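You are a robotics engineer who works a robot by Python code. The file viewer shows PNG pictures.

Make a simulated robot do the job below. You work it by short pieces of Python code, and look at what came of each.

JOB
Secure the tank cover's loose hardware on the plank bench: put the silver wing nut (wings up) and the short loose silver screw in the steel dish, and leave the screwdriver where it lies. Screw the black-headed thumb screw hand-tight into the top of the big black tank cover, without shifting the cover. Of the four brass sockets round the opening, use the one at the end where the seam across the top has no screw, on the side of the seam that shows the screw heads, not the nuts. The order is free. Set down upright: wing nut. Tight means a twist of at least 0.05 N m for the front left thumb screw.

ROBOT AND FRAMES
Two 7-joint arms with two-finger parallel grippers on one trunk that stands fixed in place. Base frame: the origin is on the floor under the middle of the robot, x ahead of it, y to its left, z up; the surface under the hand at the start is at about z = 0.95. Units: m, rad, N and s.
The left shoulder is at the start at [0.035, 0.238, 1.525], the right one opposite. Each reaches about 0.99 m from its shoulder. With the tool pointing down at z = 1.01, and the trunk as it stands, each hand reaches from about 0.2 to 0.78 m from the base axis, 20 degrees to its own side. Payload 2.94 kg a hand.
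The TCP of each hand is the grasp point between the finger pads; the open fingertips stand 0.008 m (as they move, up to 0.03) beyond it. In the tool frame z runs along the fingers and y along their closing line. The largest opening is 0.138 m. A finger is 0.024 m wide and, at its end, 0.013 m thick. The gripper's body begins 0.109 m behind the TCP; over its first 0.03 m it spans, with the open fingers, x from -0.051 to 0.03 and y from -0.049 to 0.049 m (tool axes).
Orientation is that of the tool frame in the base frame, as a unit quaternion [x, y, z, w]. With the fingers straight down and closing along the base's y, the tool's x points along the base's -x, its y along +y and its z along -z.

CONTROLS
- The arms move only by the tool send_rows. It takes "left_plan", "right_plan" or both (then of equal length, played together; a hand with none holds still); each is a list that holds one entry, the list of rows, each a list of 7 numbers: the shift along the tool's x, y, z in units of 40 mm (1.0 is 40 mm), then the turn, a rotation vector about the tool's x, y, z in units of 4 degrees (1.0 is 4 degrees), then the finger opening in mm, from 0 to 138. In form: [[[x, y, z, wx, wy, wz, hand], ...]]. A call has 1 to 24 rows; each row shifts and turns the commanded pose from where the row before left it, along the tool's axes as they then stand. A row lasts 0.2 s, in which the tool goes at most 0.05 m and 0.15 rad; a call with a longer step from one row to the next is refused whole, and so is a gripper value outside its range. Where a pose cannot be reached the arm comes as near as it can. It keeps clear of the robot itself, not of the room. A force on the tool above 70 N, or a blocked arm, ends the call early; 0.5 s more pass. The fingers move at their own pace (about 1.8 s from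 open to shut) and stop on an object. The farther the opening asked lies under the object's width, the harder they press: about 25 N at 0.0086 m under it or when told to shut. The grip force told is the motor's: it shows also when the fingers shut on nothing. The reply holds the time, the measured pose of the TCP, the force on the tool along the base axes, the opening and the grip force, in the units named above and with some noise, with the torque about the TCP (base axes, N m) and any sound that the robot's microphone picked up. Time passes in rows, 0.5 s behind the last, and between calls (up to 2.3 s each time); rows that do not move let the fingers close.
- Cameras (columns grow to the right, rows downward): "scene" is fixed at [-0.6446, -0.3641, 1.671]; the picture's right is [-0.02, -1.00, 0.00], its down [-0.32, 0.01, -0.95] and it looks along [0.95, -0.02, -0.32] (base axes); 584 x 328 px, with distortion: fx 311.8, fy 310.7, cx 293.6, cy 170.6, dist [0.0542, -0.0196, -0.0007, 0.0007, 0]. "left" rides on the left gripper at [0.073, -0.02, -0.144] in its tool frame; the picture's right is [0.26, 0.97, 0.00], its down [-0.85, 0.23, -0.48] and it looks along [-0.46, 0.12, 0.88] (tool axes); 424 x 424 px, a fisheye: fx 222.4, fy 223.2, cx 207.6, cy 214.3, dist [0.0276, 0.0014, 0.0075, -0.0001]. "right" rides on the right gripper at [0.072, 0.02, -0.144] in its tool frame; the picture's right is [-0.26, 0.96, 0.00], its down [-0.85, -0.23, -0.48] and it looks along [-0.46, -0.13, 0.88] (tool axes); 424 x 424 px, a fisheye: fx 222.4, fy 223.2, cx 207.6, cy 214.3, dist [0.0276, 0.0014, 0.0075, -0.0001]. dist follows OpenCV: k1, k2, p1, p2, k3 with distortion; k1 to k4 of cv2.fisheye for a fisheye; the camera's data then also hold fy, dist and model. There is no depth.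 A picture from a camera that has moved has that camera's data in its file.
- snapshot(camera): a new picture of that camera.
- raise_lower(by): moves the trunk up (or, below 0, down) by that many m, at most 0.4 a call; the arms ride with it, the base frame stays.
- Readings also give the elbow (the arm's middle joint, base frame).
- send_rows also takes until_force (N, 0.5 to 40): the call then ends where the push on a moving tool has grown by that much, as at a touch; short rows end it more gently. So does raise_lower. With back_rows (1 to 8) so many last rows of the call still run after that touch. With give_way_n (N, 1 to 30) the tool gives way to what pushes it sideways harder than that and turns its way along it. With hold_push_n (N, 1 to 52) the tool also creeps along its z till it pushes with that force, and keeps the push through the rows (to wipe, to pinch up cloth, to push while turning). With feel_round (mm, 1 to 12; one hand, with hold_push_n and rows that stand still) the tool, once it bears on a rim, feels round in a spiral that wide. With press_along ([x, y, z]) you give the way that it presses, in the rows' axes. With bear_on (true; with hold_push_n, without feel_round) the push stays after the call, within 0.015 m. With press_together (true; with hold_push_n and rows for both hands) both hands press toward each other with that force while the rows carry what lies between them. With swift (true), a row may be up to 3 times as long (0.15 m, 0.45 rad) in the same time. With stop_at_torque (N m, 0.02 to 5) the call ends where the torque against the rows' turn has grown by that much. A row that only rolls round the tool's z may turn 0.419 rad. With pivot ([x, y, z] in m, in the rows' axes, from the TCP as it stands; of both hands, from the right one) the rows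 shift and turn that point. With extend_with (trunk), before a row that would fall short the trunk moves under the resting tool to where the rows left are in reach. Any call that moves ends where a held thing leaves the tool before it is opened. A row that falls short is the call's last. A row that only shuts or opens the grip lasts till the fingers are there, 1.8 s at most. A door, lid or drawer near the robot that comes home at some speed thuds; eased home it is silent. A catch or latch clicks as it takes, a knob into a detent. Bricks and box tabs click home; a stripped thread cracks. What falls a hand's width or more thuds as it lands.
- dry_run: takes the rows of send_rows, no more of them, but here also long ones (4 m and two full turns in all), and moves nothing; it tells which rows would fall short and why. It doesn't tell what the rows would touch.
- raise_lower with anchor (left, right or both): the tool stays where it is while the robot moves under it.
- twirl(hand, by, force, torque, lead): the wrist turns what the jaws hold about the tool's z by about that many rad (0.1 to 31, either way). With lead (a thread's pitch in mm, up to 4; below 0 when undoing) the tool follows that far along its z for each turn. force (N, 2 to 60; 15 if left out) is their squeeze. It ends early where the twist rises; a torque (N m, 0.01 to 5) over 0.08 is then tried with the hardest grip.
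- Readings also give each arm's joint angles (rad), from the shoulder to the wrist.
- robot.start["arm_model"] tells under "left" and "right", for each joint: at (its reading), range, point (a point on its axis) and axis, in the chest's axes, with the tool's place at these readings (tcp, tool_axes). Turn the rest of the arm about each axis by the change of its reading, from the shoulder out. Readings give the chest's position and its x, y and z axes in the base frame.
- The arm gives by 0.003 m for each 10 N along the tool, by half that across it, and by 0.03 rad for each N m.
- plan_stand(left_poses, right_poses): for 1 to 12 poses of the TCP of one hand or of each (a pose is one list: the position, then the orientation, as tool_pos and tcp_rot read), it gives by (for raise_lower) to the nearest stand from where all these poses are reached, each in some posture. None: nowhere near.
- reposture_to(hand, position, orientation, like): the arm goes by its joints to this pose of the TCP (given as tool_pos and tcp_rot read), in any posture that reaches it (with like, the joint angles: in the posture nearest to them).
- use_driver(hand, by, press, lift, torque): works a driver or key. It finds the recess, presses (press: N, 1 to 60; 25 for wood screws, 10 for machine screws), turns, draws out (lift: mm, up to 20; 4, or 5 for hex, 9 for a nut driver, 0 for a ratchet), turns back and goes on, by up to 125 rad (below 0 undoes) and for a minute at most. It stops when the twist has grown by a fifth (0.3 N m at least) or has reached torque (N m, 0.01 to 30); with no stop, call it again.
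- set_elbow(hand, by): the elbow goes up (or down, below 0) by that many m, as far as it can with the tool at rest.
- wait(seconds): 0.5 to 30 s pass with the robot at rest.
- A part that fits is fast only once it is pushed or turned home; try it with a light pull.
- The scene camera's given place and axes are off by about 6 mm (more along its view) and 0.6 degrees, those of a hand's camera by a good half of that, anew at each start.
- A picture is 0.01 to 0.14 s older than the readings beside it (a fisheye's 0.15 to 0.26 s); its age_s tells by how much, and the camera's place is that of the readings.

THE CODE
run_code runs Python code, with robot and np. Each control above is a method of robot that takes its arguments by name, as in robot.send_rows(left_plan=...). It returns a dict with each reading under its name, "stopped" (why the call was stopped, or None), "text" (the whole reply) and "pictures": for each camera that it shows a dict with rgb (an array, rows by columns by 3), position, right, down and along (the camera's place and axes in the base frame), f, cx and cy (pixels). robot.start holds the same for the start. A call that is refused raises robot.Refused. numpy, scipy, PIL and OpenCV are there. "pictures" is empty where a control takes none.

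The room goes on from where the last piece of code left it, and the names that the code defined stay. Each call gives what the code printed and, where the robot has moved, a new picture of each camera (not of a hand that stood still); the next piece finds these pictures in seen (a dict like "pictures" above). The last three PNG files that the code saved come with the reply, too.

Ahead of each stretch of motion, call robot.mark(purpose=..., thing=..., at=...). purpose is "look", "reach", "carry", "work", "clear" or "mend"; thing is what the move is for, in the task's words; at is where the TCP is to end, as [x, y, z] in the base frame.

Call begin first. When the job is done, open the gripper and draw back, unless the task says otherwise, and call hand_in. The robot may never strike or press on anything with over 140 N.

Request:
begin()

```text
The code runs in /workdir/runs/start0.
time_s: 0.0
left_tool_pos: [0.4294, -0.0455, 1.7242]
left_tcp_rot: [0.0, 1.0, 0.0, 0.0]
left_force: [-0.5, -0.1, 1.0]
left_moment: [-0.04, -0.03, -0.01]
left_finger_gap: 0.1383
left_gripper_force: 0.0
left_joint angles: [2.424, 0.597, -1.283, 1.159, 2.389, -1.993, 1.323]
left_elbow: [0.269, 0.2326, 1.8178]
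right_tool_pos: [0.1385, -0.5459, 1.662]
right_tcp_rot: [0.0, 1.0, 0.0, 0.0]
right_force: [-0.1, 0.3, -0.7]
right_moment: [-0.01, 0.01, -0.01]
right_finger_gap: 0.1381
right_gripper_force: 0.1
right_joint angles: [2.559, 0.4, 1.237, 1.859, 0.447, 1.696, 1.08]
right_elbow: [0.2276, -0.2089, 1.8457]
trunk travel left (down, up): [-0.66, 0.074]
chest position: [0.0014, -0.0002, 1.4881]
chest axes: [[1.0, -0.0002, -0.0016], [0.0002, 1.0, 0.0002], [0.0016, -0.0002, 1.0]]
at 0 s; pictures: scene, right, left
```

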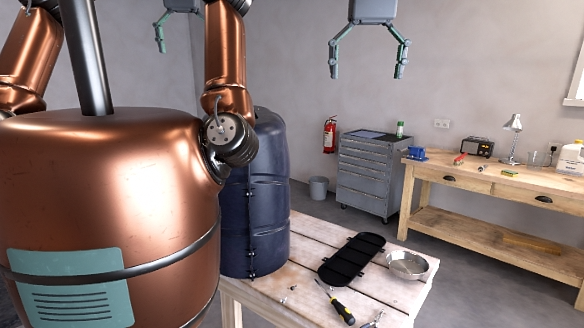

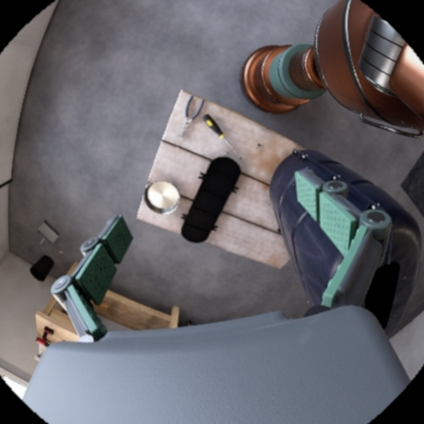

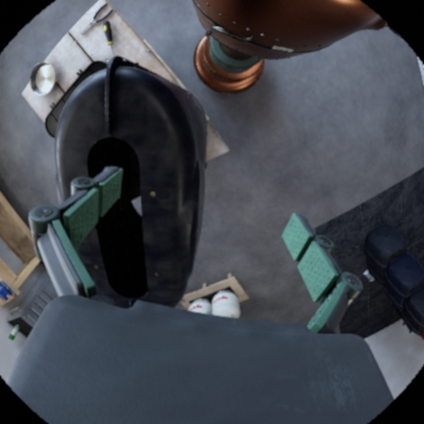

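```python
import cv2
from PIL import Image
print(robot.start.keys())
P=robot.start['pictures']
for k,v in P.items():
    print(k,{a:(b if a!='rgb' else b.shape) for a,b in v.items()})
print(robot.start['arm_model'])
def up(img,box,s,name):
    x0,y0,x1,y1=box
    c=img[y0:y1,x0:x1]
    c=cv2.resize(c,None,fx=s,fy=s,interpolation=cv2.INTER_CUBIC)
    Image.fromarray(c).save(name)
up(P['scene']['rgb'],(190,90,460,328),4,'a.png')
up(P['right']['rgb'],(120,70,340,290),5,'b.png')
up(P['left']['rgb'],(0,0,260,330),4,'c.png')
```

```text
dict_keys(['stopped', 'text', 'time_s', 'left_tool_pos', 'left_tcp_rot', 'left_force', 'left_moment', 'left_finger_gap', 'left_gripper_force', 'left_joint angles', 'left_elbow', 'right_tool_pos', 'right_tcp_rot', 'right_force', 'right_moment', 'right_finger_gap', 'right_gripper_force', 'right_joint angles', 'right_elbow', 'trunk travel left (down, up)', 'chest position', 'chest axes', 'pictures', 'arm_model'])
scene {'position': array([-0.6446, -0.3641,  1.671 ]), 'right': array([-0.0163, -0.9999,  0.    ]), 'down': array([-0.3162,  0.0052, -0.9487]), 'along': array([ 0.9486, -0.0155, -0.3162]), 'f': 311.8, 'cx': 293.6, 'cy': 170.6, 'fy': 310.7, 'dist': array([ 0.0542, -0.0196, -0.0007,  0.0007,  0.    ]), 'model': 'radial', 'age_s': 0.023, 'rgb': (328, 584, 3)}
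right {'position': array([ 0.0663, -0.525 ,  1.8058]), 'right': array([ 0.2637,  0.9646, -0.    ]), 'down': array([ 0.8482, -0.2319,  0.4764]), 'along': array([ 0.4595, -0.1256, -0.8792]), 'f': 222.4, 'cx': 207.6, 'cy': 214.3, 'fy': 223.2, 'dist': array([ 0.0276,  0.0014,  0.0075, -0.0001]), 'model': 'fisheye', 'age_s': 0.21, 'rgb': (424, 424, 3)}
left {'position': array([ 0.3557, -0.0636,  1.8672]), 'right': array([-0.2607,  0.9655,  0.0013]), 'down': array([0.8491, 0.2286, 0.4762]), 'along': array([ 0.4595,  0.1252, -0.8793]), 'f': 222.4, 'cx': 207.6, 'cy': 214.3, 'fy': 223.2, 'dist': array([ 0.0276,  0.0014,  0.0075, -0.0001]), 'model': 'fisheye', 'age_s': 0.205, 'rgb': (424, 424, 3)}
{'left': {'at': [2.42461, 0.59638, -1.28264, 1.15907, 2.38883, -1.99282, 1.32209], 'range': [[-1.15192, 2.96706], [-0.40143, 2.56563], [-2.56563, 2.56563], [0.03491, 2.51327], [-2.86234, 2.86234], [-2.00713, 2.00713], [-3.00197, 3.00197]], 'point': [[0.0197, 0.1753, 0.0001], [0.034, 0.2379, 0.0367], [0.1046, 0.2453, 0.1238], [0.2683, 0.2312, 0.3304], [0.3117, 0.1479, 0.3969], [0.4277, -0.0437, 0.4934], [0.4278, -0.0438, 0.4384]], 'axis': [[0.0001, -0.9554, -0.2953], [-0.7539, -0.194, 0.6276], [-0.6283, -0.0661, -0.7752], [0.7774, -0.0921, -0.6222], [-0.2237, 0.8841, -0.4104], [-0.9693, -0.246, -0.0017], [-0.0018, 0.0005, 1.0]], 'slides': [False, False, False, False, False, False, False], 'tcp': [0.4282, -0.0439, 0.2364], 'tool_axes': [[-1.0, 0.0001, -0.0018], [0.0001, 1.0, -0.0005], [0.0018, -0.0005, -1.0]]}, 'right': {'at': [2.55813, 0.39985, 1.23779, 1.85912, 0.4468, 1.69646, 1.08053], 'range': [[-1.15192, 2.96706], [-0.40143, 2.56563], [-2.56563, 2.56563], [0.03491, 2.51327], [-2.86234, 2.86234], [-2.00713, 2.00713], [-3.00197, 3.00197]], 'point': [[0.0197, -0.1746, 0.0002], [0.0317,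 -0.2367, 0.0385], [0.0933, -0.2198, 0.1309], [0.2266, -0.208, 0.3585], [0.1886, -0.308, 0.4007], [0.1366, -0.5445, 0.4303], [0.1367, -0.5446, 0.3753]], 'axis': [[-0.0001, -0.9553, 0.2957], [0.8347, -0.1629, -0.5261], [0.548, 0.1503, 0.8229], [0.7708, -0.4727, -0.427], [-0.4673, -0.8752, 0.1254], [0.8823, -0.4708, 0.0018], [0.0016, -0.0009, -1.0]], 'slides': [False, False, False, False, False, False, False], 'tcp': [0.137, -0.5447, 0.1733], 'tool_axes': [[-1.0, -0.0001, -0.0016], [-0.0001, 1.0, -0.0009], [0.0016, -0.0009, -1.0]]}}
at 0 s; pictures: a.png, b.png, c.png
```

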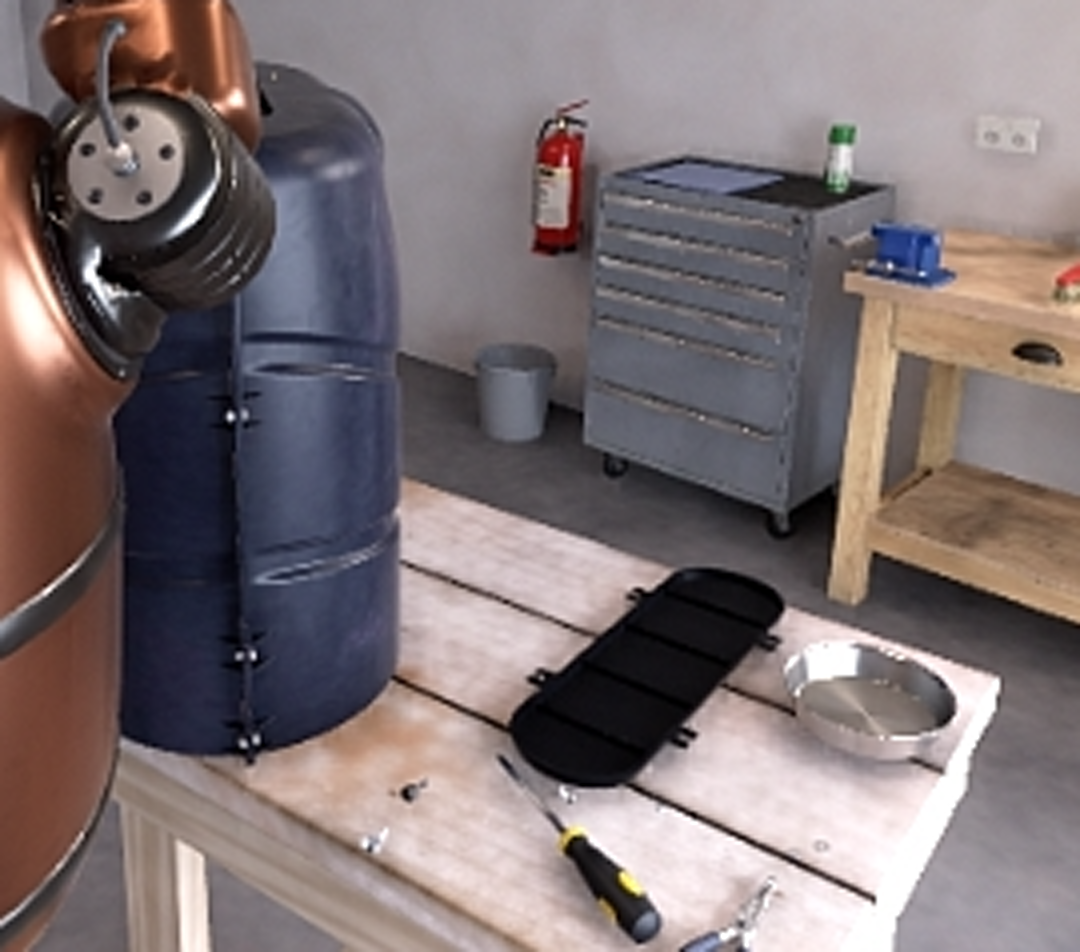

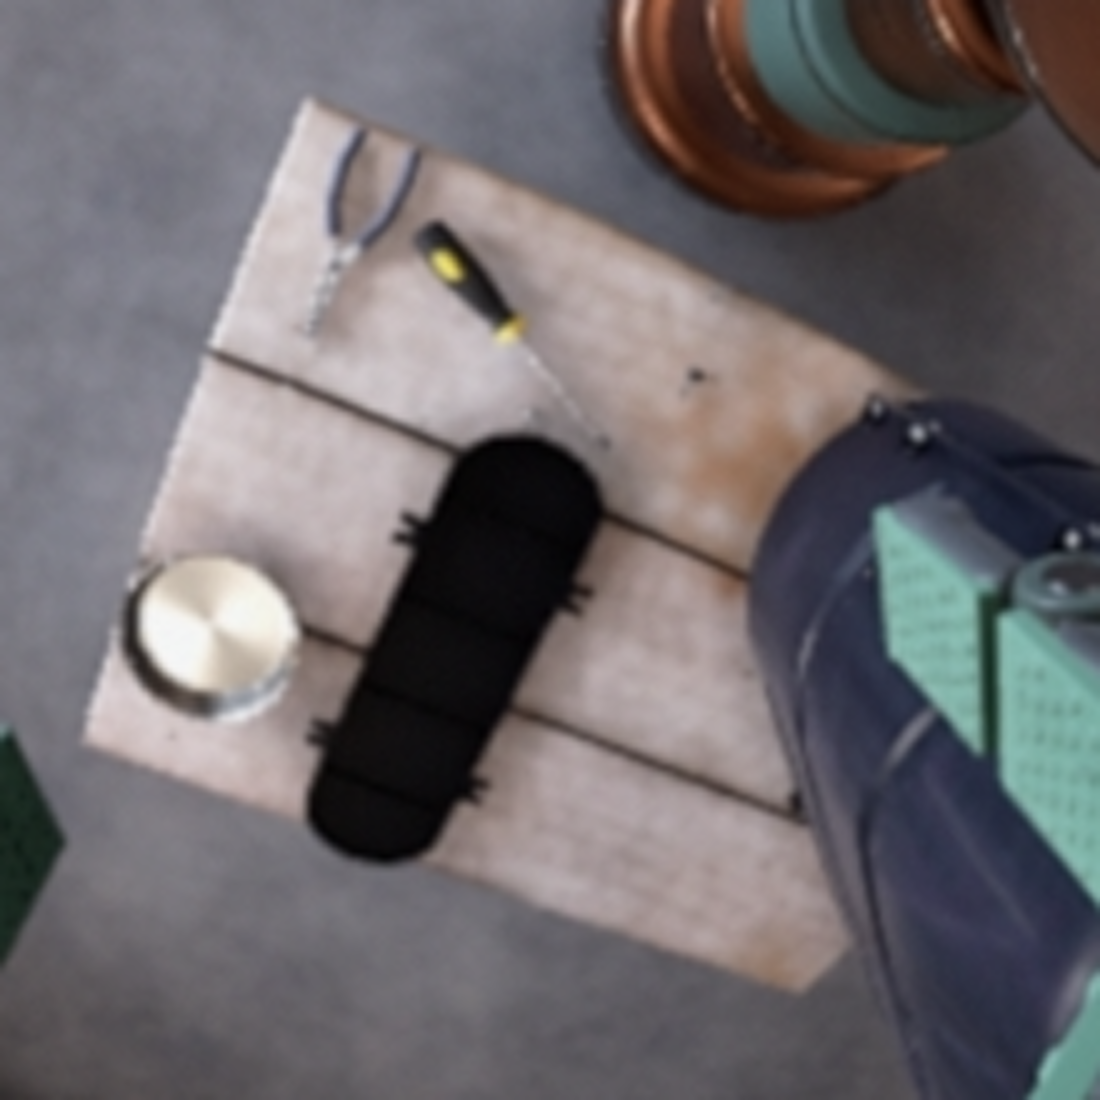

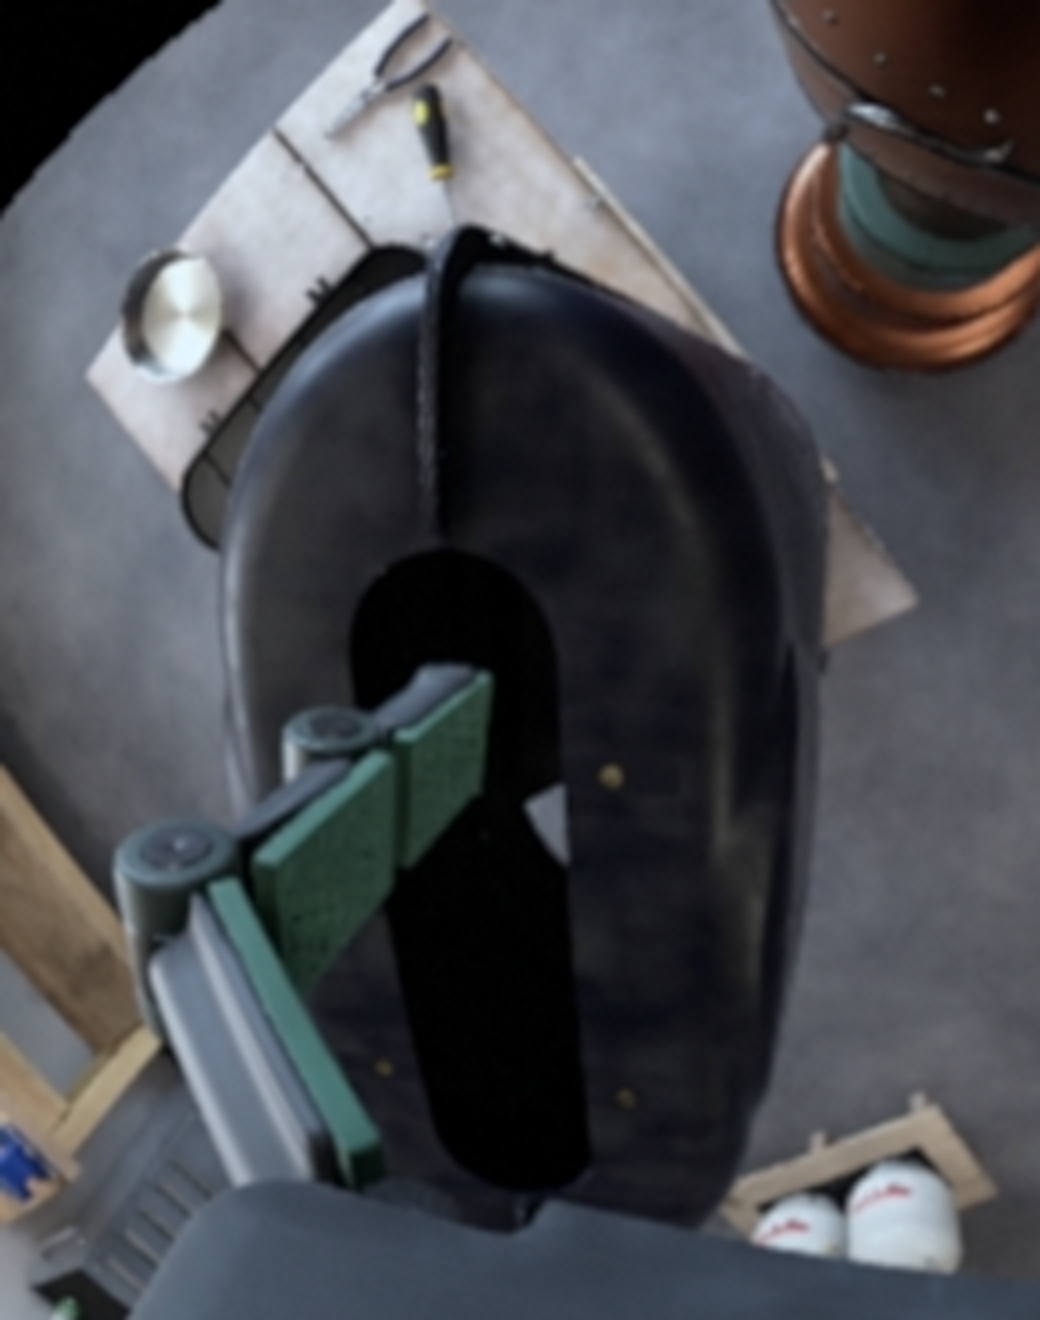

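```python
from scipy.spatial.transform import Rotation as Rot
def ray(p,u,v):
    K=np.array([[p['f'],0,p['cx']],[0,p['fy'],p['cy']],[0,0,1.]])
    pt=np.array([[[u,v]]],float)
    if p['model']=='fisheye':
        x=(u-p['cx'])/p['f']; y=(v-p['cy'])/p['fy']; td=np.hypot(x,y); k=p['dist']; t=td
        for i in range(20):
            t=t-(t*(1+k[0]*t**2+k[1]*t**4+k[2]*t**6+k[3]*t**8)-td)/(1+3*k[0]*t**2+5*k[1]*t**4+7*k[2]*t**6+9*k[3]*t**8)
        d=np.array([np.sin(t)*x/max(td,1e-9),np.sin(t)*y/max(td,1e-9),np.cos(t)])
    else:
        n=cv2.undistortPoints(pt,K,np.array(p['dist']))[0,0]; d=np.array([n[0],n[1],1])
    w=d[0]*np.array(p['right'])+d[1]*np.array(p['down'])+d[2]*np.array(p['along'])
    return np.array(p['position']),w/np.linalg.norm(w)
def proj(p,X):
    X=np.asarray(X,float); d=X-np.array(p['position'])
    x=d@np.array(p['right']);y=d@np.array(p['down']);z=d@np.array(p['along']);k=p['dist']
    if p['model']=='fisheye':
        r=np.hypot(x,y);t=np.arctan2(r,z);td=t*(1+k[0]*t**2+k[1]*t**4+k[2]*t**6+k[3]*t**8)
        a=x/np.maximum(r,1e-12)*td;b=y/np.maximum(r,1e-12)*td
    else:
        x=x/z;y=y/z;r2=x*x+y*y;s=1+k[0]*r2+k[1]*r2**2+k[4]*r2**3
        a=x*s+2*k[2]*x*y+k[3]*(r2+2*x*x);b=y*s+k[2]*(r2+2*y*y)+2*k[3]*x*y
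    return np.stack([a*p['f']+p['cx'],b*p['fy']+p['cy']],-1)
def onz(p,u,v,z):
    o,d=ray(p,u,v);return o+d*(z-o[2])/d[2]
def tri(obs):
    A=np.zeros((3,3));b=np.zeros(3);rs=[ray(*o) for o in obs]
    for o,d in rs:
        M=np.eye(3)-np.outer(d,d);A+=M;b+=M@o
    X=np.linalg.solve(A,b)
    return X,[round(float(np.linalg.norm((np.eye(3)-np.outer(d,d))@(X-o))),4) for o,d in rs]
def snap(cam,n=6):
    ims=[];ps=[]
    for i in range(n):
        r=robot.snapshot(camera=cam);p=r['pictures'][cam];ims.append(p['rgb'].astype(np.float32));ps.append(p)
    p=dict(p);p['avg']=np.mean(ims,0);p['rgb']=np.clip(p['avg']+.5,0,255).astype(np.uint8)
    for k in ['position','right','down','along']: p[k]=np.mean([q[k] for q in ps],0)
    p['r']={k:v for k,v in r.items() if k!='pictures'}
    return p
def crop(p,box,s,name=None,gamma=1.0,grid=10,gain=1.0):
    x0,y0,x1,y1=[int(round(a)) for a in box]
    img=p['avg'] if 'avg' in p else p['rgb'].astype(np.float32)
    x0=max(0,x0);y0=max(0,y0)
    c=img[y0:y1,x0:x1]
    c=cv2.resize(c,None,fx=s,fy=s,interpolation=cv2.INTER_CUBIC)
    c=(np.clip(c*gain/255,0,1)**gamma*255).astype(np.uint8).copy()
    if grid:
        for x in range((x0//grid+1)*grid,x1,grid):
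            X=int((x-x0+.5)*s);cv2.line(c,(X,0),(X,8),(255,255,0),1);cv2.putText(c,str(x),(X-12,20),0,0.4,(255,255,0),1)
        for y in range((y0//grid+1)*grid,y1,grid):
            Y=int((y-y0+.5)*s);cv2.line(c,(0,Y),(8,Y),(255,255,0),1);cv2.putText(c,str(y),(10,Y+4),0,0.4,(255,255,0),1)
    if name: Image.fromarray(c).save(name)
    return c
np.set_printoptions(precision=4,suppress=True)
r=robot.snapshot(camera='scene');print(r['text'], r.keys())
S0=snap('scene');R0=snap('right');L0=snap('left')
print(L0['r'])
crop(S0,(265,265,365,328),11,'a.png')
crop(S0,(225,170,285,290),9,'b.png',gamma=.7)
crop(L0,(50,45,215,315),4,'c.png',gamma=.55,grid=20)
```

```text
taken dict_keys(['stopped', 'text', 'taken', 'pictures'])
{'stopped': None, 'text': 'taken', 'taken': ''}
at 0 s; pictures: a.png, b.png, c.png
```

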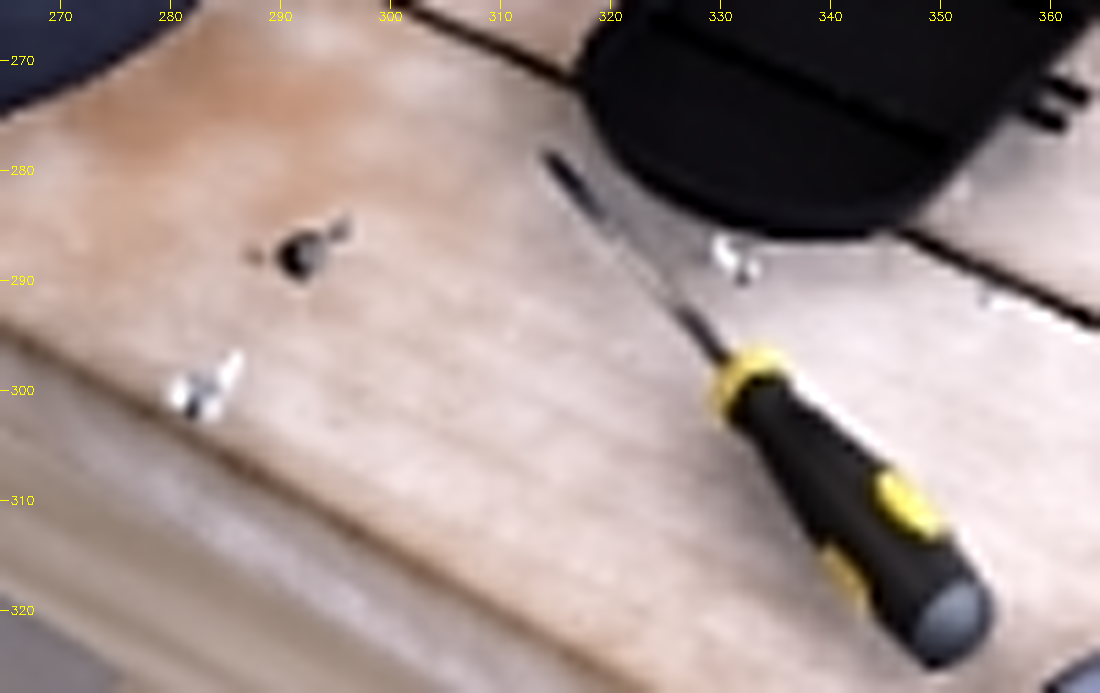

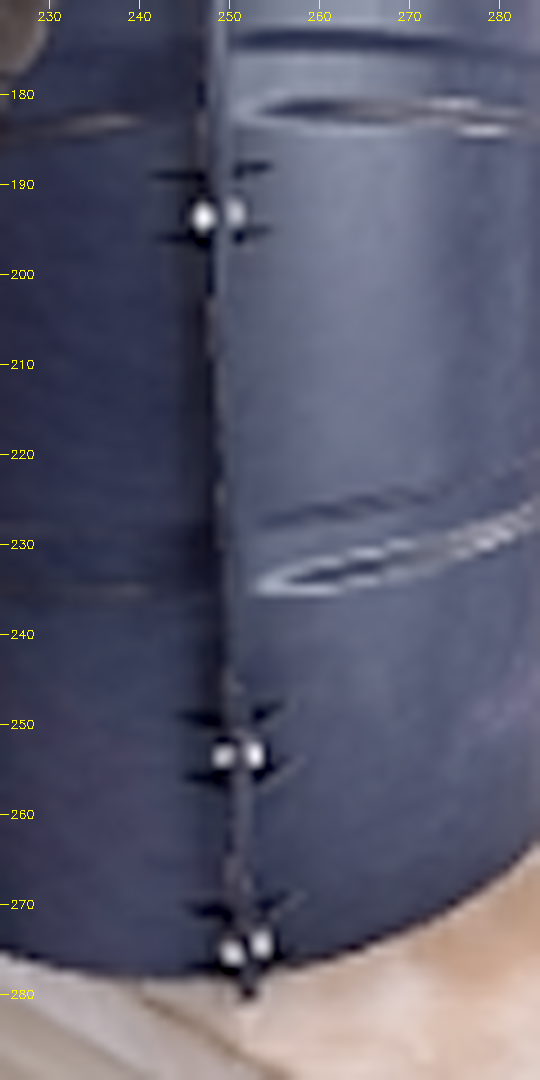

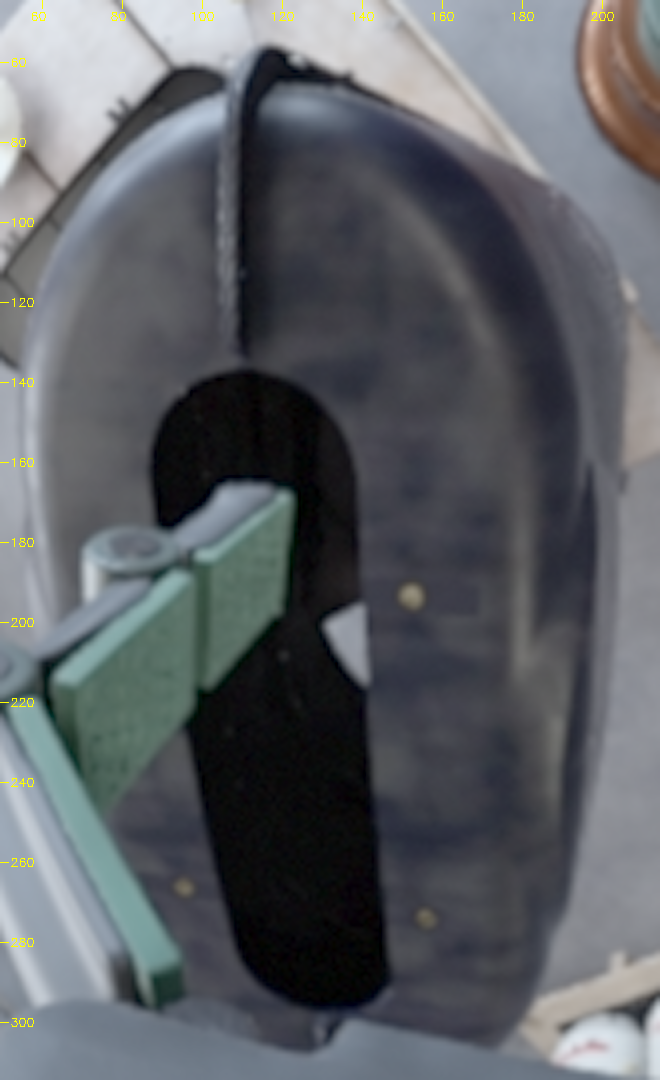

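```python
crop(R0,(200,105,320,185),9,'a.png')
crop(S0,(235,95,300,135),16,'b.png',gamma=.7,grid=5)
crop(L0,(80,0,170,80),11,'c.png',gamma=.8)
print('thumb',tri([(S0,291.8,287.6),(R0,259,144.8)]))
print('wing',tri([(S0,282.5,301),(R0,263,129)]))
print('screw',tri([(S0,331.5,288),(R0,226.5,153)]))
print('yellow collar',tri([(S0,332.5,298.5),(R0,221.7,135.6),(L0,110,42.6)]))
print('corner',tri([(S0,439.5,259.5),(R0,136.5,217.5),(L0,21,93.5)]))
print('dish',tri([(S0,406.5,267.5),(R0,162.5,195.3),(L0,45.5,78.5)]))
for n,uv in dict(th=(291.8,287.6),w=(282.5,301),s=(331.5,288)).items(): print(n,onz(S0,*uv,.955))
```

```text
thumb (array([ 0.2749, -0.3709,  0.9285]), [0.0018, 0.0018])
wing (array([ 0.217 , -0.34  ,  0.9217]), [0.0009, 0.0009])
screw (array([ 0.277 , -0.5087,  0.9241]), [0.0046, 0.0046])
yellow collar (array([ 0.192 , -0.5062,  0.9564]), [0.0047, 0.0076, 0.006])
corner (array([ 0.4424, -0.9717,  0.9336]), [0.0071, 0.0082, 0.0069])
dish (array([ 0.3653, -0.8081,  0.9499]), [0.0054, 0.0092, 0.0065])
th [ 0.2412 -0.3723  0.955 ]
w [ 0.1784 -0.3419  0.955 ]
s [ 0.2375 -0.5069  0.955 ]
at 0 s; pictures: a.png, b.png, c.png
```

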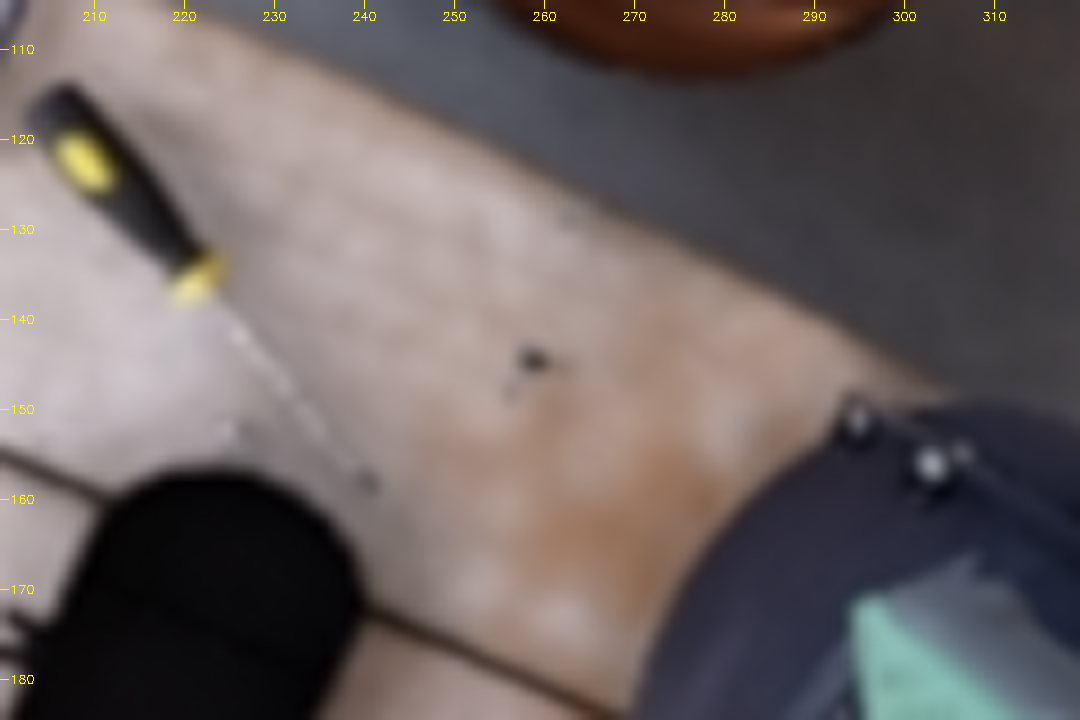

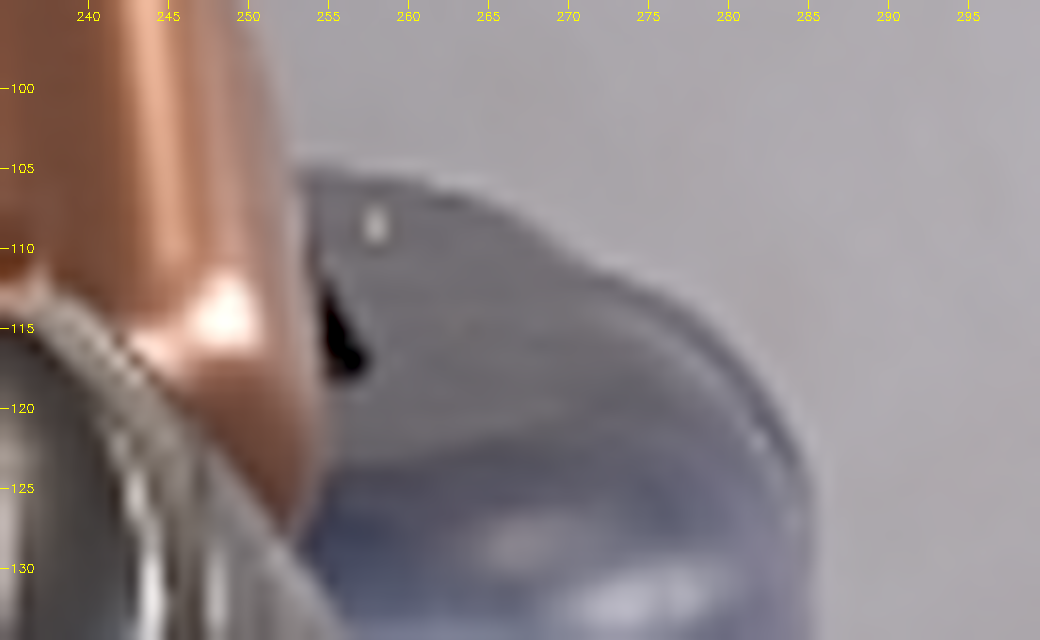

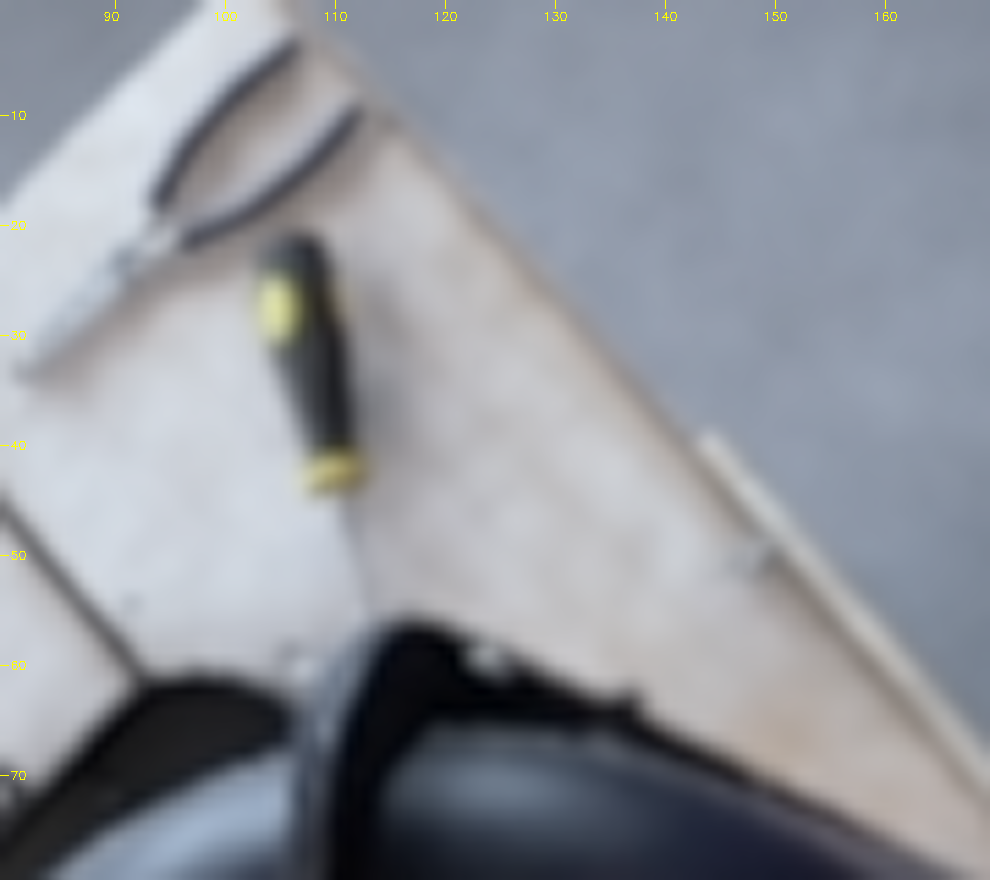

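```python
print(tri([(S0,258,108.5),(L0,95.5,266)]))
print(tri([(S0,258,108.5),(L0,128,305)]))
print('seam screws',tri([(S0,253.5,274.5),(R0,294.8,151)]),tri([(S0,252.7,253.3),(R0,303,156)]),tri([(S0,250.6,193.2),(R0,334,177.6)]))
for z in [1.5,1.52,1.54,1.56]:
    print(z,[onz(L0,*uv,z) for uv in [(152.2,193.3),(156,273.5),(95.5,266),(110,137),(130,296),(108,75)]])
for uv in [(439.5,259.5),(290,209),(220,275),(320,327)]: print(onz(S0,*uv,.94))
for uv in [(181,89),(136.5,217.5),(280,268),(300,147)]: print(onz(R0,*uv,.94))
def ortho(p,z,xr,yr,res,name=None,gamma=1,step=.05):
    xs=np.arange(xr[1],xr[0],-res);ys=np.arange(yr[1],yr[0],-res)
    Y,X=np.meshgrid(ys,xs);uv=proj(p,np.stack([X,Y,np.full_like(X,z)],-1)).astype(np.float32)
    img=p['avg'] if 'avg' in p else p['rgb'].astype(np.float32)
    c=cv2.remap(img,uv[...,0],uv[...,1],cv2.INTER_CUBIC)
    c=(np.clip(c/255,0,1)**gamma*255).astype(np.uint8).copy()
    for x in np.arange(np.ceil(xr[0]/step),xr[1]/step)*step:
        j=int(round((xr[1]-x)/res));cv2.putText(c,'%.3f'%x,(0,j+4),0,.4,(255,0,0),1)
        for y in np.arange(np.ceil(yr[0]/step),yr[1]/step)*step:
            i=int(round((yr[1]-y)/res));cv2.circle(c,(i,j),1,(0,200,255),-1)
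    for y in np.arange(np.ceil(yr[0]/step),yr[1]/step)*step:
        i=int(round((yr[1]-y)/res));cv2.putText(c,'%.3f'%y,(i-22,12),0,.4,(255,0,0),1)
    if name: Image.fromarray(c).save(name)
    return c
ortho(R0,.94,(0,.9),(-1.05,.05),.001,'a.png',step=.1)
ortho(S0,.94,(0,.9),(-1.05,.05),.001,'b.png',step=.1)
ortho(L0,1.52,(.2,.9),(-.35,.2),.0007,'c.png',step=.05,gamma=.6);
```

```text
(array([ 0.7542, -0.2326,  1.4974]), [0.0034, 0.0034])
(array([ 0.9517, -0.185 ,  1.459 ]), [0.0281, 0.0281])
seam screws (array([ 0.3273, -0.231 ,  0.9459]), [0.0021, 0.0021]) (array([ 0.3251, -0.2321,  1.0368]), [0.0018, 0.0018]) (array([ 0.3266, -0.2333,  1.2695]), [0.0029, 0.0029])
1.5 [array([ 0.532 , -0.1202,  1.5   ]), array([ 0.7269, -0.0855,  1.5   ]), array([ 0.7539, -0.2351,  1.5   ]), array([ 0.4458, -0.2127,  1.5   ]), array([ 0.832 , -0.1432,  1.5   ]), array([ 0.342 , -0.2345,  1.5   ])]
1.52 [array([ 0.5224, -0.1171,  1.52  ]), array([ 0.7067, -0.0843,  1.52  ]), array([ 0.7322, -0.2258,  1.52  ]), array([ 0.4409, -0.2046,  1.52  ]), array([ 0.806 , -0.1389,  1.52  ]), array([ 0.3427, -0.2252,  1.52  ])]
1.54 [array([ 0.5128, -0.114 ,  1.54  ]), array([ 0.6865, -0.0831,  1.54  ]), array([ 0.7105, -0.2164,  1.54  ]), array([ 0.436 , -0.1965,  1.54  ]), array([ 0.7801, -0.1345,  1.54  ]), array([ 0.3435, -0.2159,  1.54  ])]
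1.56 [array([ 0.5032, -0.1109,  1.56  ]), array([ 0.6663, -0.0819,  1.56  ]), array([ 0.6888, -0.2071,  1.56  ]), array([ 0.4311, -0.1883,  1.56  ]), array([ 0.7542, -0.1302,  1.56  ]), array([ 0.3442, -0.2066,  1.56  ])]
[ 0.4217 -0.9588  0.94  ]
[ 0.8899 -0.3697  0.94  ]
[ 0.334  -0.1092  0.94  ]
[ 0.0879 -0.4535  0.94  ]
[-0.0115 -0.6053  0.94  ]
[ 0.4485 -0.9692  0.94  ]
[ 0.9393 -0.358   0.94  ]
[ 0.3174 -0.2016  0.94  ]
at 0 s; pictures: a.png, b.png, c.png
```

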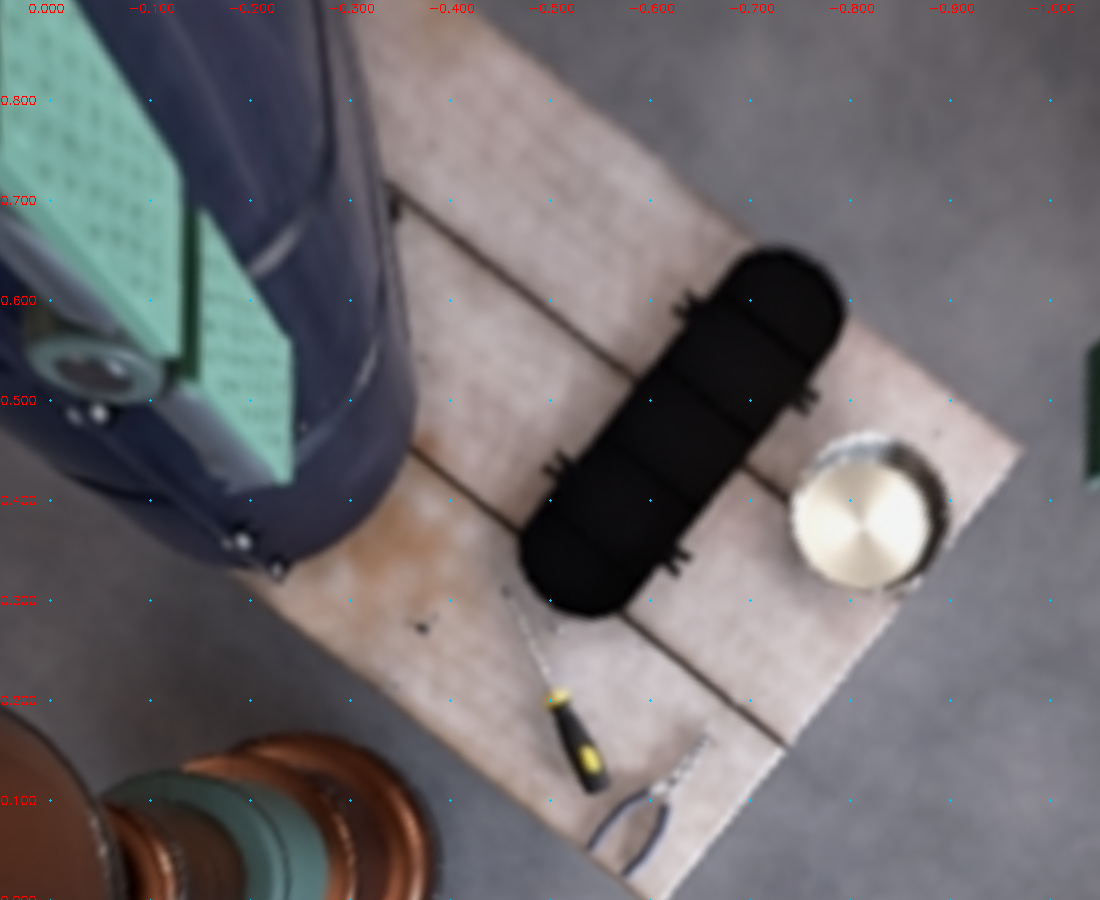

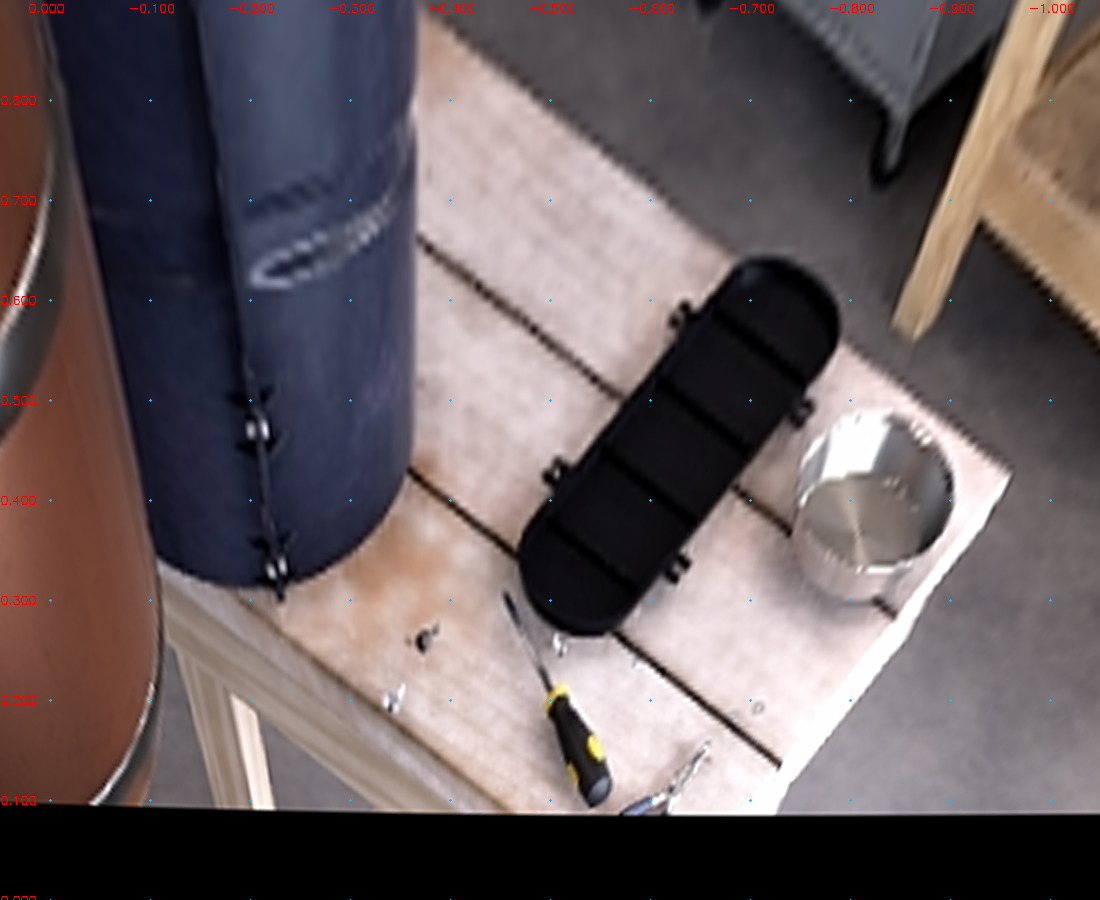

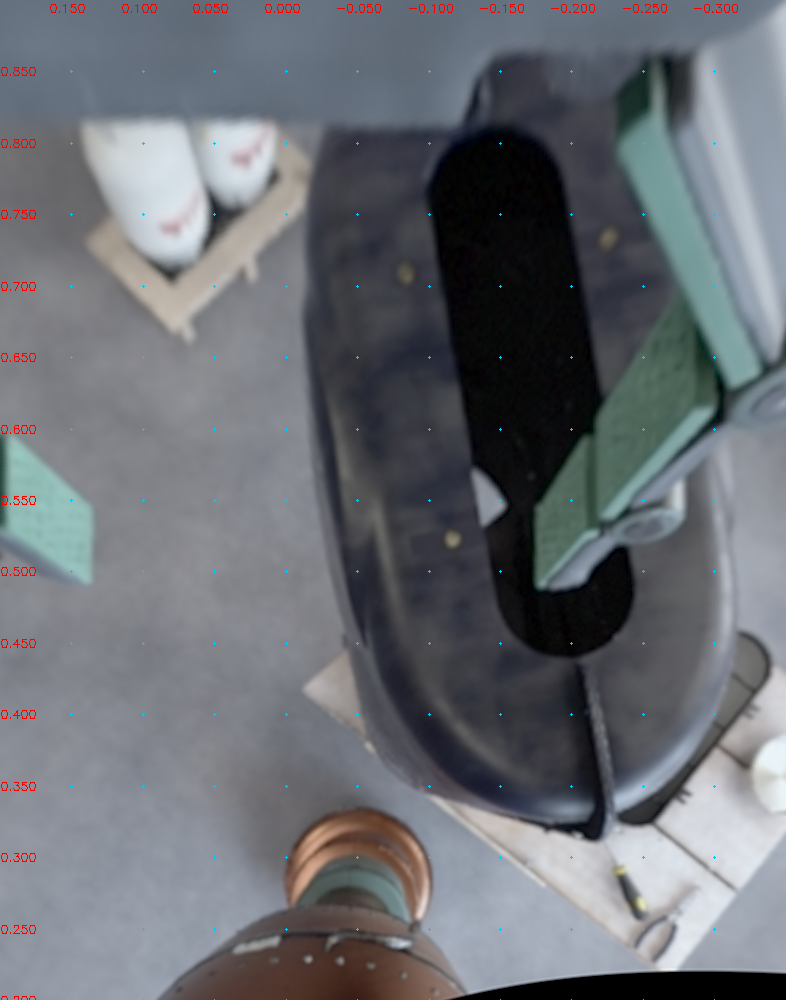

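```python
from scipy.spatial.transform import Slerp
from scipy.optimize import least_squares
ST={k:v for k,v in robot.start.items() if k not in('pictures','arm_model')}
AM=robot.start['arm_model']
def upd(r):
    for k,v in r.items():
        if k!='pictures': ST[k]=v
    return r
def pose(h): return np.array(ST[h+'_tool_pos'],float),Rot.from_quat(ST[h+'_tcp_rot'])
def fk(h,q,chest=None):
    m=AM[h];R=np.eye(3);t=np.zeros(3);pts=[]
    for i in range(7):
        a=np.array(m['axis'][i]);a=a/np.linalg.norm(a);p=np.array(m['point'][i])
        pts.append(R@p+t)
        Ri=Rot.from_rotvec(a*(q[i]-m['at'][i])).as_matrix()
        t=t+R@(p-Ri@p);R=R@Ri
    C=np.array(ST['chest axes']).T;c=np.array(ST['chest position']) if chest is None else np.array(chest)
    tcp=C@(R@np.array(m['tcp'])+t)+c
    return tcp,Rot.from_matrix(C@R@np.array(m['tool_axes']).T),np.array([C@p+c for p in pts])
def ik(h,p,R,q0,chest=None,w=.003):
    rg=np.array(AM[h]['range']);q0=np.clip(q0,rg[:,0]+1e-3,rg[:,1]-1e-3)
    def f(q):
        a,B,_=fk(h,q,chest);return np.r_[a-p,.3*(B*R.inv()).as_rotvec(),w*(q-q0)]
    s=least_squares(f,q0,bounds=(rg[:,0],rg[:,1]));return s.x,np.linalg.norm(s.fun[:6])
DOWN=Rot.from_quat([0,1,0,0])
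def Rz(d): return Rot.from_euler('z',d,degrees=True)
def rows_from(p0,R0_,seq):
    rows=[];p=np.array(p0,float);R=R0_
    for (q,Q,g) in seq:
        rows.append([float(a) for a in np.r_[R.inv().apply(np.array(q)-p)/.04,np.degrees((R.inv()*Q).as_rotvec())/4,g]]);p=np.array(q,float);R=Q
    return rows
def dry(h,seq):
    p,R=pose(h);r=robot.dry_run(**{h+'_plan':[rows_from(p,R,seq)]});return r
q=np.array(ST['right_joint angles']);print(fk('right',q)[0],fk('right',q)[2])
r=dry('right',[([.21,-.40,1.08],DOWN,50)]);print(r)
r=dry('right',[([.21,-.40,1.08],DOWN,50),([.215,-.34,.96],DOWN,50),([.37,-.81,.97],DOWN,50)]);print(r['text'])
p0,_=pose('right')
for s in np.linspace(0,1,11):
    p=p0+(np.array([.21,-.40,1.08])-p0)*s
    q,e=ik('right',p,DOWN,q);print(round(s,1),q,round(e,4),fk('right',q)[2][3])
print(robot.plan_stand(right_poses=[[.215,-.34,.96,0,1,0,0],[.37,-.81,.965,0,1,0,0],[.558,-.27,1.56,0,1,0,0]])['text'])
```

```text
[ 0.1383 -0.5451  1.6613] [[ 0.0211 -0.1748  1.4882]
 [ 0.0331 -0.2369  1.5265]
 [ 0.0948 -0.22    1.6189]
 [ 0.2282 -0.2083  1.8464]
 [ 0.1902 -0.3083  1.8886]
 [ 0.1381 -0.5447  1.9183]
 [ 0.1381 -0.5449  1.8633]]
{'stopped': None, 'text': 'right hand would fall short: row 1 (row 1: joint 1, 4 at its end (1 is at the shoulder); short by 0.326 m and 0.0 rad; another posture of the arm reaches the last pose; with extend_with the robot looks for a place from which the rows are in reach)', 'right hand would fall short': 'row 1 (row 1: joint 1, 4 at its end (1 is at the shoulder); short by 0.326 m and 0.0 rad; another posture of the arm reaches the last pose; with extend_with the robot looks for a place from which the rows are in reach)', 'pictures': {}}
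right hand would fall short: row 1, 2, 3 (row 1: joint 1, 4 at its end (1 is at the shoulder); short by 0.326 m and 0.0 rad; another posture of the arm reaches the last pose; with extend_with the robot looks for a place from which the rows are in reach)
0.0 [2.5589 0.4031 1.2377 1.8538 0.4469 1.6989 1.0811] 0.0 [ 0.2281 -0.2095  1.8465]
0.1 [2.51   0.3441 1.2855 2.0501 0.4879 1.5735 1.0518] 0.0 [ 0.2473 -0.1915  1.8319]
0.2 [2.464  0.2985 1.3458 2.2281 0.5496 1.4514 1.0192] 0.0 [ 0.2645 -0.1788  1.817 ]
0.3 [2.4195 0.2667 1.4266 2.3898 0.64   1.3307 0.979 ] 0.0 [ 0.2806 -0.1715  1.8019]
0.4 [2.6079 0.3016 1.6526 2.5133 0.637  1.0285 1.1222] 0.0002 [ 0.2254 -0.1728  1.843 ]
0.5 [2.9671 0.5906 1.9045 2.5133 0.2653 0.6196 1.6364] 0.0084 [ 0.0965 -0.2646  1.8974]
0.6 [2.9671 0.8213 2.0394 2.5133 0.0639 0.3925 1.9158] 0.0174 [ 0.0935 -0.3479  1.8817]
0.7 [ 2.955   1.0512  2.116   2.5133 -0.4148  0.1684  2.4124] 0.0002 [ 0.0891 -0.4259  1.8475]
0.8 [ 2.6663  1.154   2.3133  2.5133 -0.4333 -0.0516  2.4801] 0.0 [ 0.1551 -0.4639  1.8   ]
0.9 [ 2.3475  1.2341  2.5656  2.5133 -0.2684 -0.2613  2.3568] 0.0003 [ 0.2045 -0.4977  1.7371]
1.0 [ 2.9671  2.028   2.3003  2.5133  0.7439 -0.9027  1.1269] 0.0153 [ 0.0315 -0.6107  1.5571]
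by: -0.1
at 0 s; pictures: scene
```

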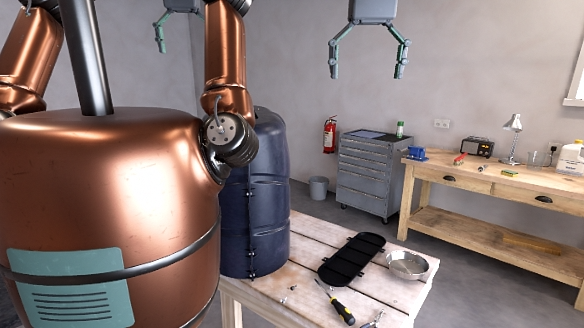

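```python
rng=np.random.default_rng(0)
def sols(h,p,R,chest=None,n=40):
    rg=np.array(AM[h]['range']);out=[]
    for i in range(n):
        q,e=ik(h,np.array(p),R,rng.uniform(rg[:,0],rg[:,1]),chest,w=.0005)
        if e<.001: out.append((q,fk(h,q,chest)[2][3],np.min(np.minimum(q-rg[:,0],rg[:,1]-q))))
    out.sort(key=lambda a:-a[2]);return out
np.set_printoptions(precision=3,suppress=True,linewidth=150)
for p in [[.21,-.40,1.08],[.215,-.34,.96]]:
    print(p)
    for q,el,m in sols('right',p,DOWN): print(q,el,round(m,2))
```

```text
[0.21, -0.4, 1.08]
[ 0.113  1.808 -0.804  2.338 -1.909  0.913 -2.337] [ 0.051 -0.617  1.557] 0.18
[ 1.484  1.793 -2.299  2.339 -1.995  0.777 -2.243] [ 0.094 -0.605  1.592] 0.17
[ 0.313  1.822 -1.023  2.345 -1.919  0.89  -2.323] [ 0.057 -0.616  1.563] 0.17
[ 0.517  1.829 -1.244  2.35  -1.931  0.871 -2.31 ] [ 0.063 -0.614  1.568] 0.16
[ 1.717  0.138  2.566  2.329 -1.134 -1.033 -2.221] [ 0.415 -0.192  1.526] 0.0
[ 1.717  0.138  2.566  2.329 -1.134 -1.033 -2.222] [ 0.415 -0.192  1.526] 0.0
[-1.009  2.449 -0.218  2.513  0.216 -0.396  1.998] [ 0.188 -0.525  1.668] 0.0
[-1.009  2.449 -0.218  2.513  0.216 -0.396  1.998] [ 0.188 -0.525  1.668] 0.0
[-1.047  2.566  0.095  2.282 -2.023  0.287 -1.791] [ 0.228 -0.491  1.672] 0.0
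[ 1.206 -0.401  1.953  2.367 -0.985 -1.665 -1.786] [ 0.322 -0.071  1.322] 0.0
[ 1.206 -0.401  1.953  2.367 -0.985 -1.665 -1.786] [ 0.322 -0.071  1.322] 0.0
[-1.047  2.566  0.096  2.282 -2.024  0.287 -1.79 ] [ 0.228 -0.491  1.672] 0.0
[-1.009  2.449 -0.218  2.513  0.216 -0.396  1.998] [ 0.188 -0.525  1.668] 0.0
[0.215, -0.34, 0.96]
[ 0.08   1.336 -0.848  2.187 -2.264  1.138 -2.23 ] [ 0.06  -0.607  1.38 ] 0.33
[ 0.368  1.403 -1.198  2.194 -2.263  1.023 -2.09 ] [ 0.11  -0.607  1.414] 0.32
[ 0.739  1.406 -1.638  2.198 -2.29   0.9   -1.92 ] [ 0.166 -0.597  1.448] 0.32
[ 1.202  1.262 -2.198  2.199 -2.389  0.73  -1.594] [ 0.254 -0.554  1.49 ] 0.31
[ 1.237  1.239 -2.242  2.2   -2.405  0.714 -1.553] [ 0.263 -0.548  1.493] 0.31
[-0.479  0.422 -0.241  2.372  0.291 -1.787  0.345] [-0.134 -0.386  1.173] 0.14
[ 1.052  1.356 -2.363  2.394  0.255 -0.816  1.841] [ 0.206 -0.582  1.476] 0.12
[ 1.025  1.365 -2.33   2.397  0.267 -0.826  1.818] [ 0.201 -0.584  1.474] 0.12
[-0.443  0.733 -0.401  2.399  0.434 -1.634  0.638] [-0.11  -0.483  1.224] 0.11
[ 0.873  1.406 -2.142  2.411  0.325 -0.879  1.707] [ 0.174 -0.595  1.46 ] 0.1
[-0.136  1.252 -0.901  2.432  0.53  -1.265  1.134] [ 0.005 -0.597  1.347] 0.08
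[ 0.197  1.397 -1.323  2.437  0.488 -1.101  1.348] [ 0.071 -0.61   1.398] 0.08
[ 1.446  1.012 -2.524  2.221 -2.59   0.616 -1.147] [ 0.333 -0.482  1.515] 0.04
[ 2.921  2.565  2.28   2.32   0.477 -1.211  1.048] [-0.011 -0.572  1.365] 0.0
[ 1.407 -0.401  2.497  2.182 -0.802 -1.184 -1.818] [ 0.333 -0.048  1.368] 0.0
[-0.468  0.266  0.237  2.243 -2.759  1.831  3.002] [-0.131 -0.346  1.157] 0.0
[-0.29  -0.401  0.285  2.272 -0.289 -1.869 -0.571] [-0.04  -0.109  1.144] 0.0
[-0.29  -0.401  0.285  2.272 -0.289 -1.869 -0.571] [-0.04  -0.109  1.144] 0.0
[ 1.407 -0.401  2.497  2.182 -0.802 -1.184 -1.818] [ 0.333 -0.048  1.368] 0.0
[ 2.967  2.535  2.223  2.318  0.479 -1.184  1.087] [ 0.    -0.577  1.373] 0.0
[ 1.474  0.962 -2.566  2.228 -2.64   0.605 -1.053] [ 0.345 -0.466  1.517] 0.0
[ 2.92   2.566  2.28   2.32   0.477 -1.211  1.048] [-0.011 -0.572  1.365] 0.0
[ 1.474  0.962 -2.566  2.228 -2.64   0.605 -1.053] [ 0.345 -0.466  1.517] 0.0
at 0 s; pictures: none, as the robot has not moved
```

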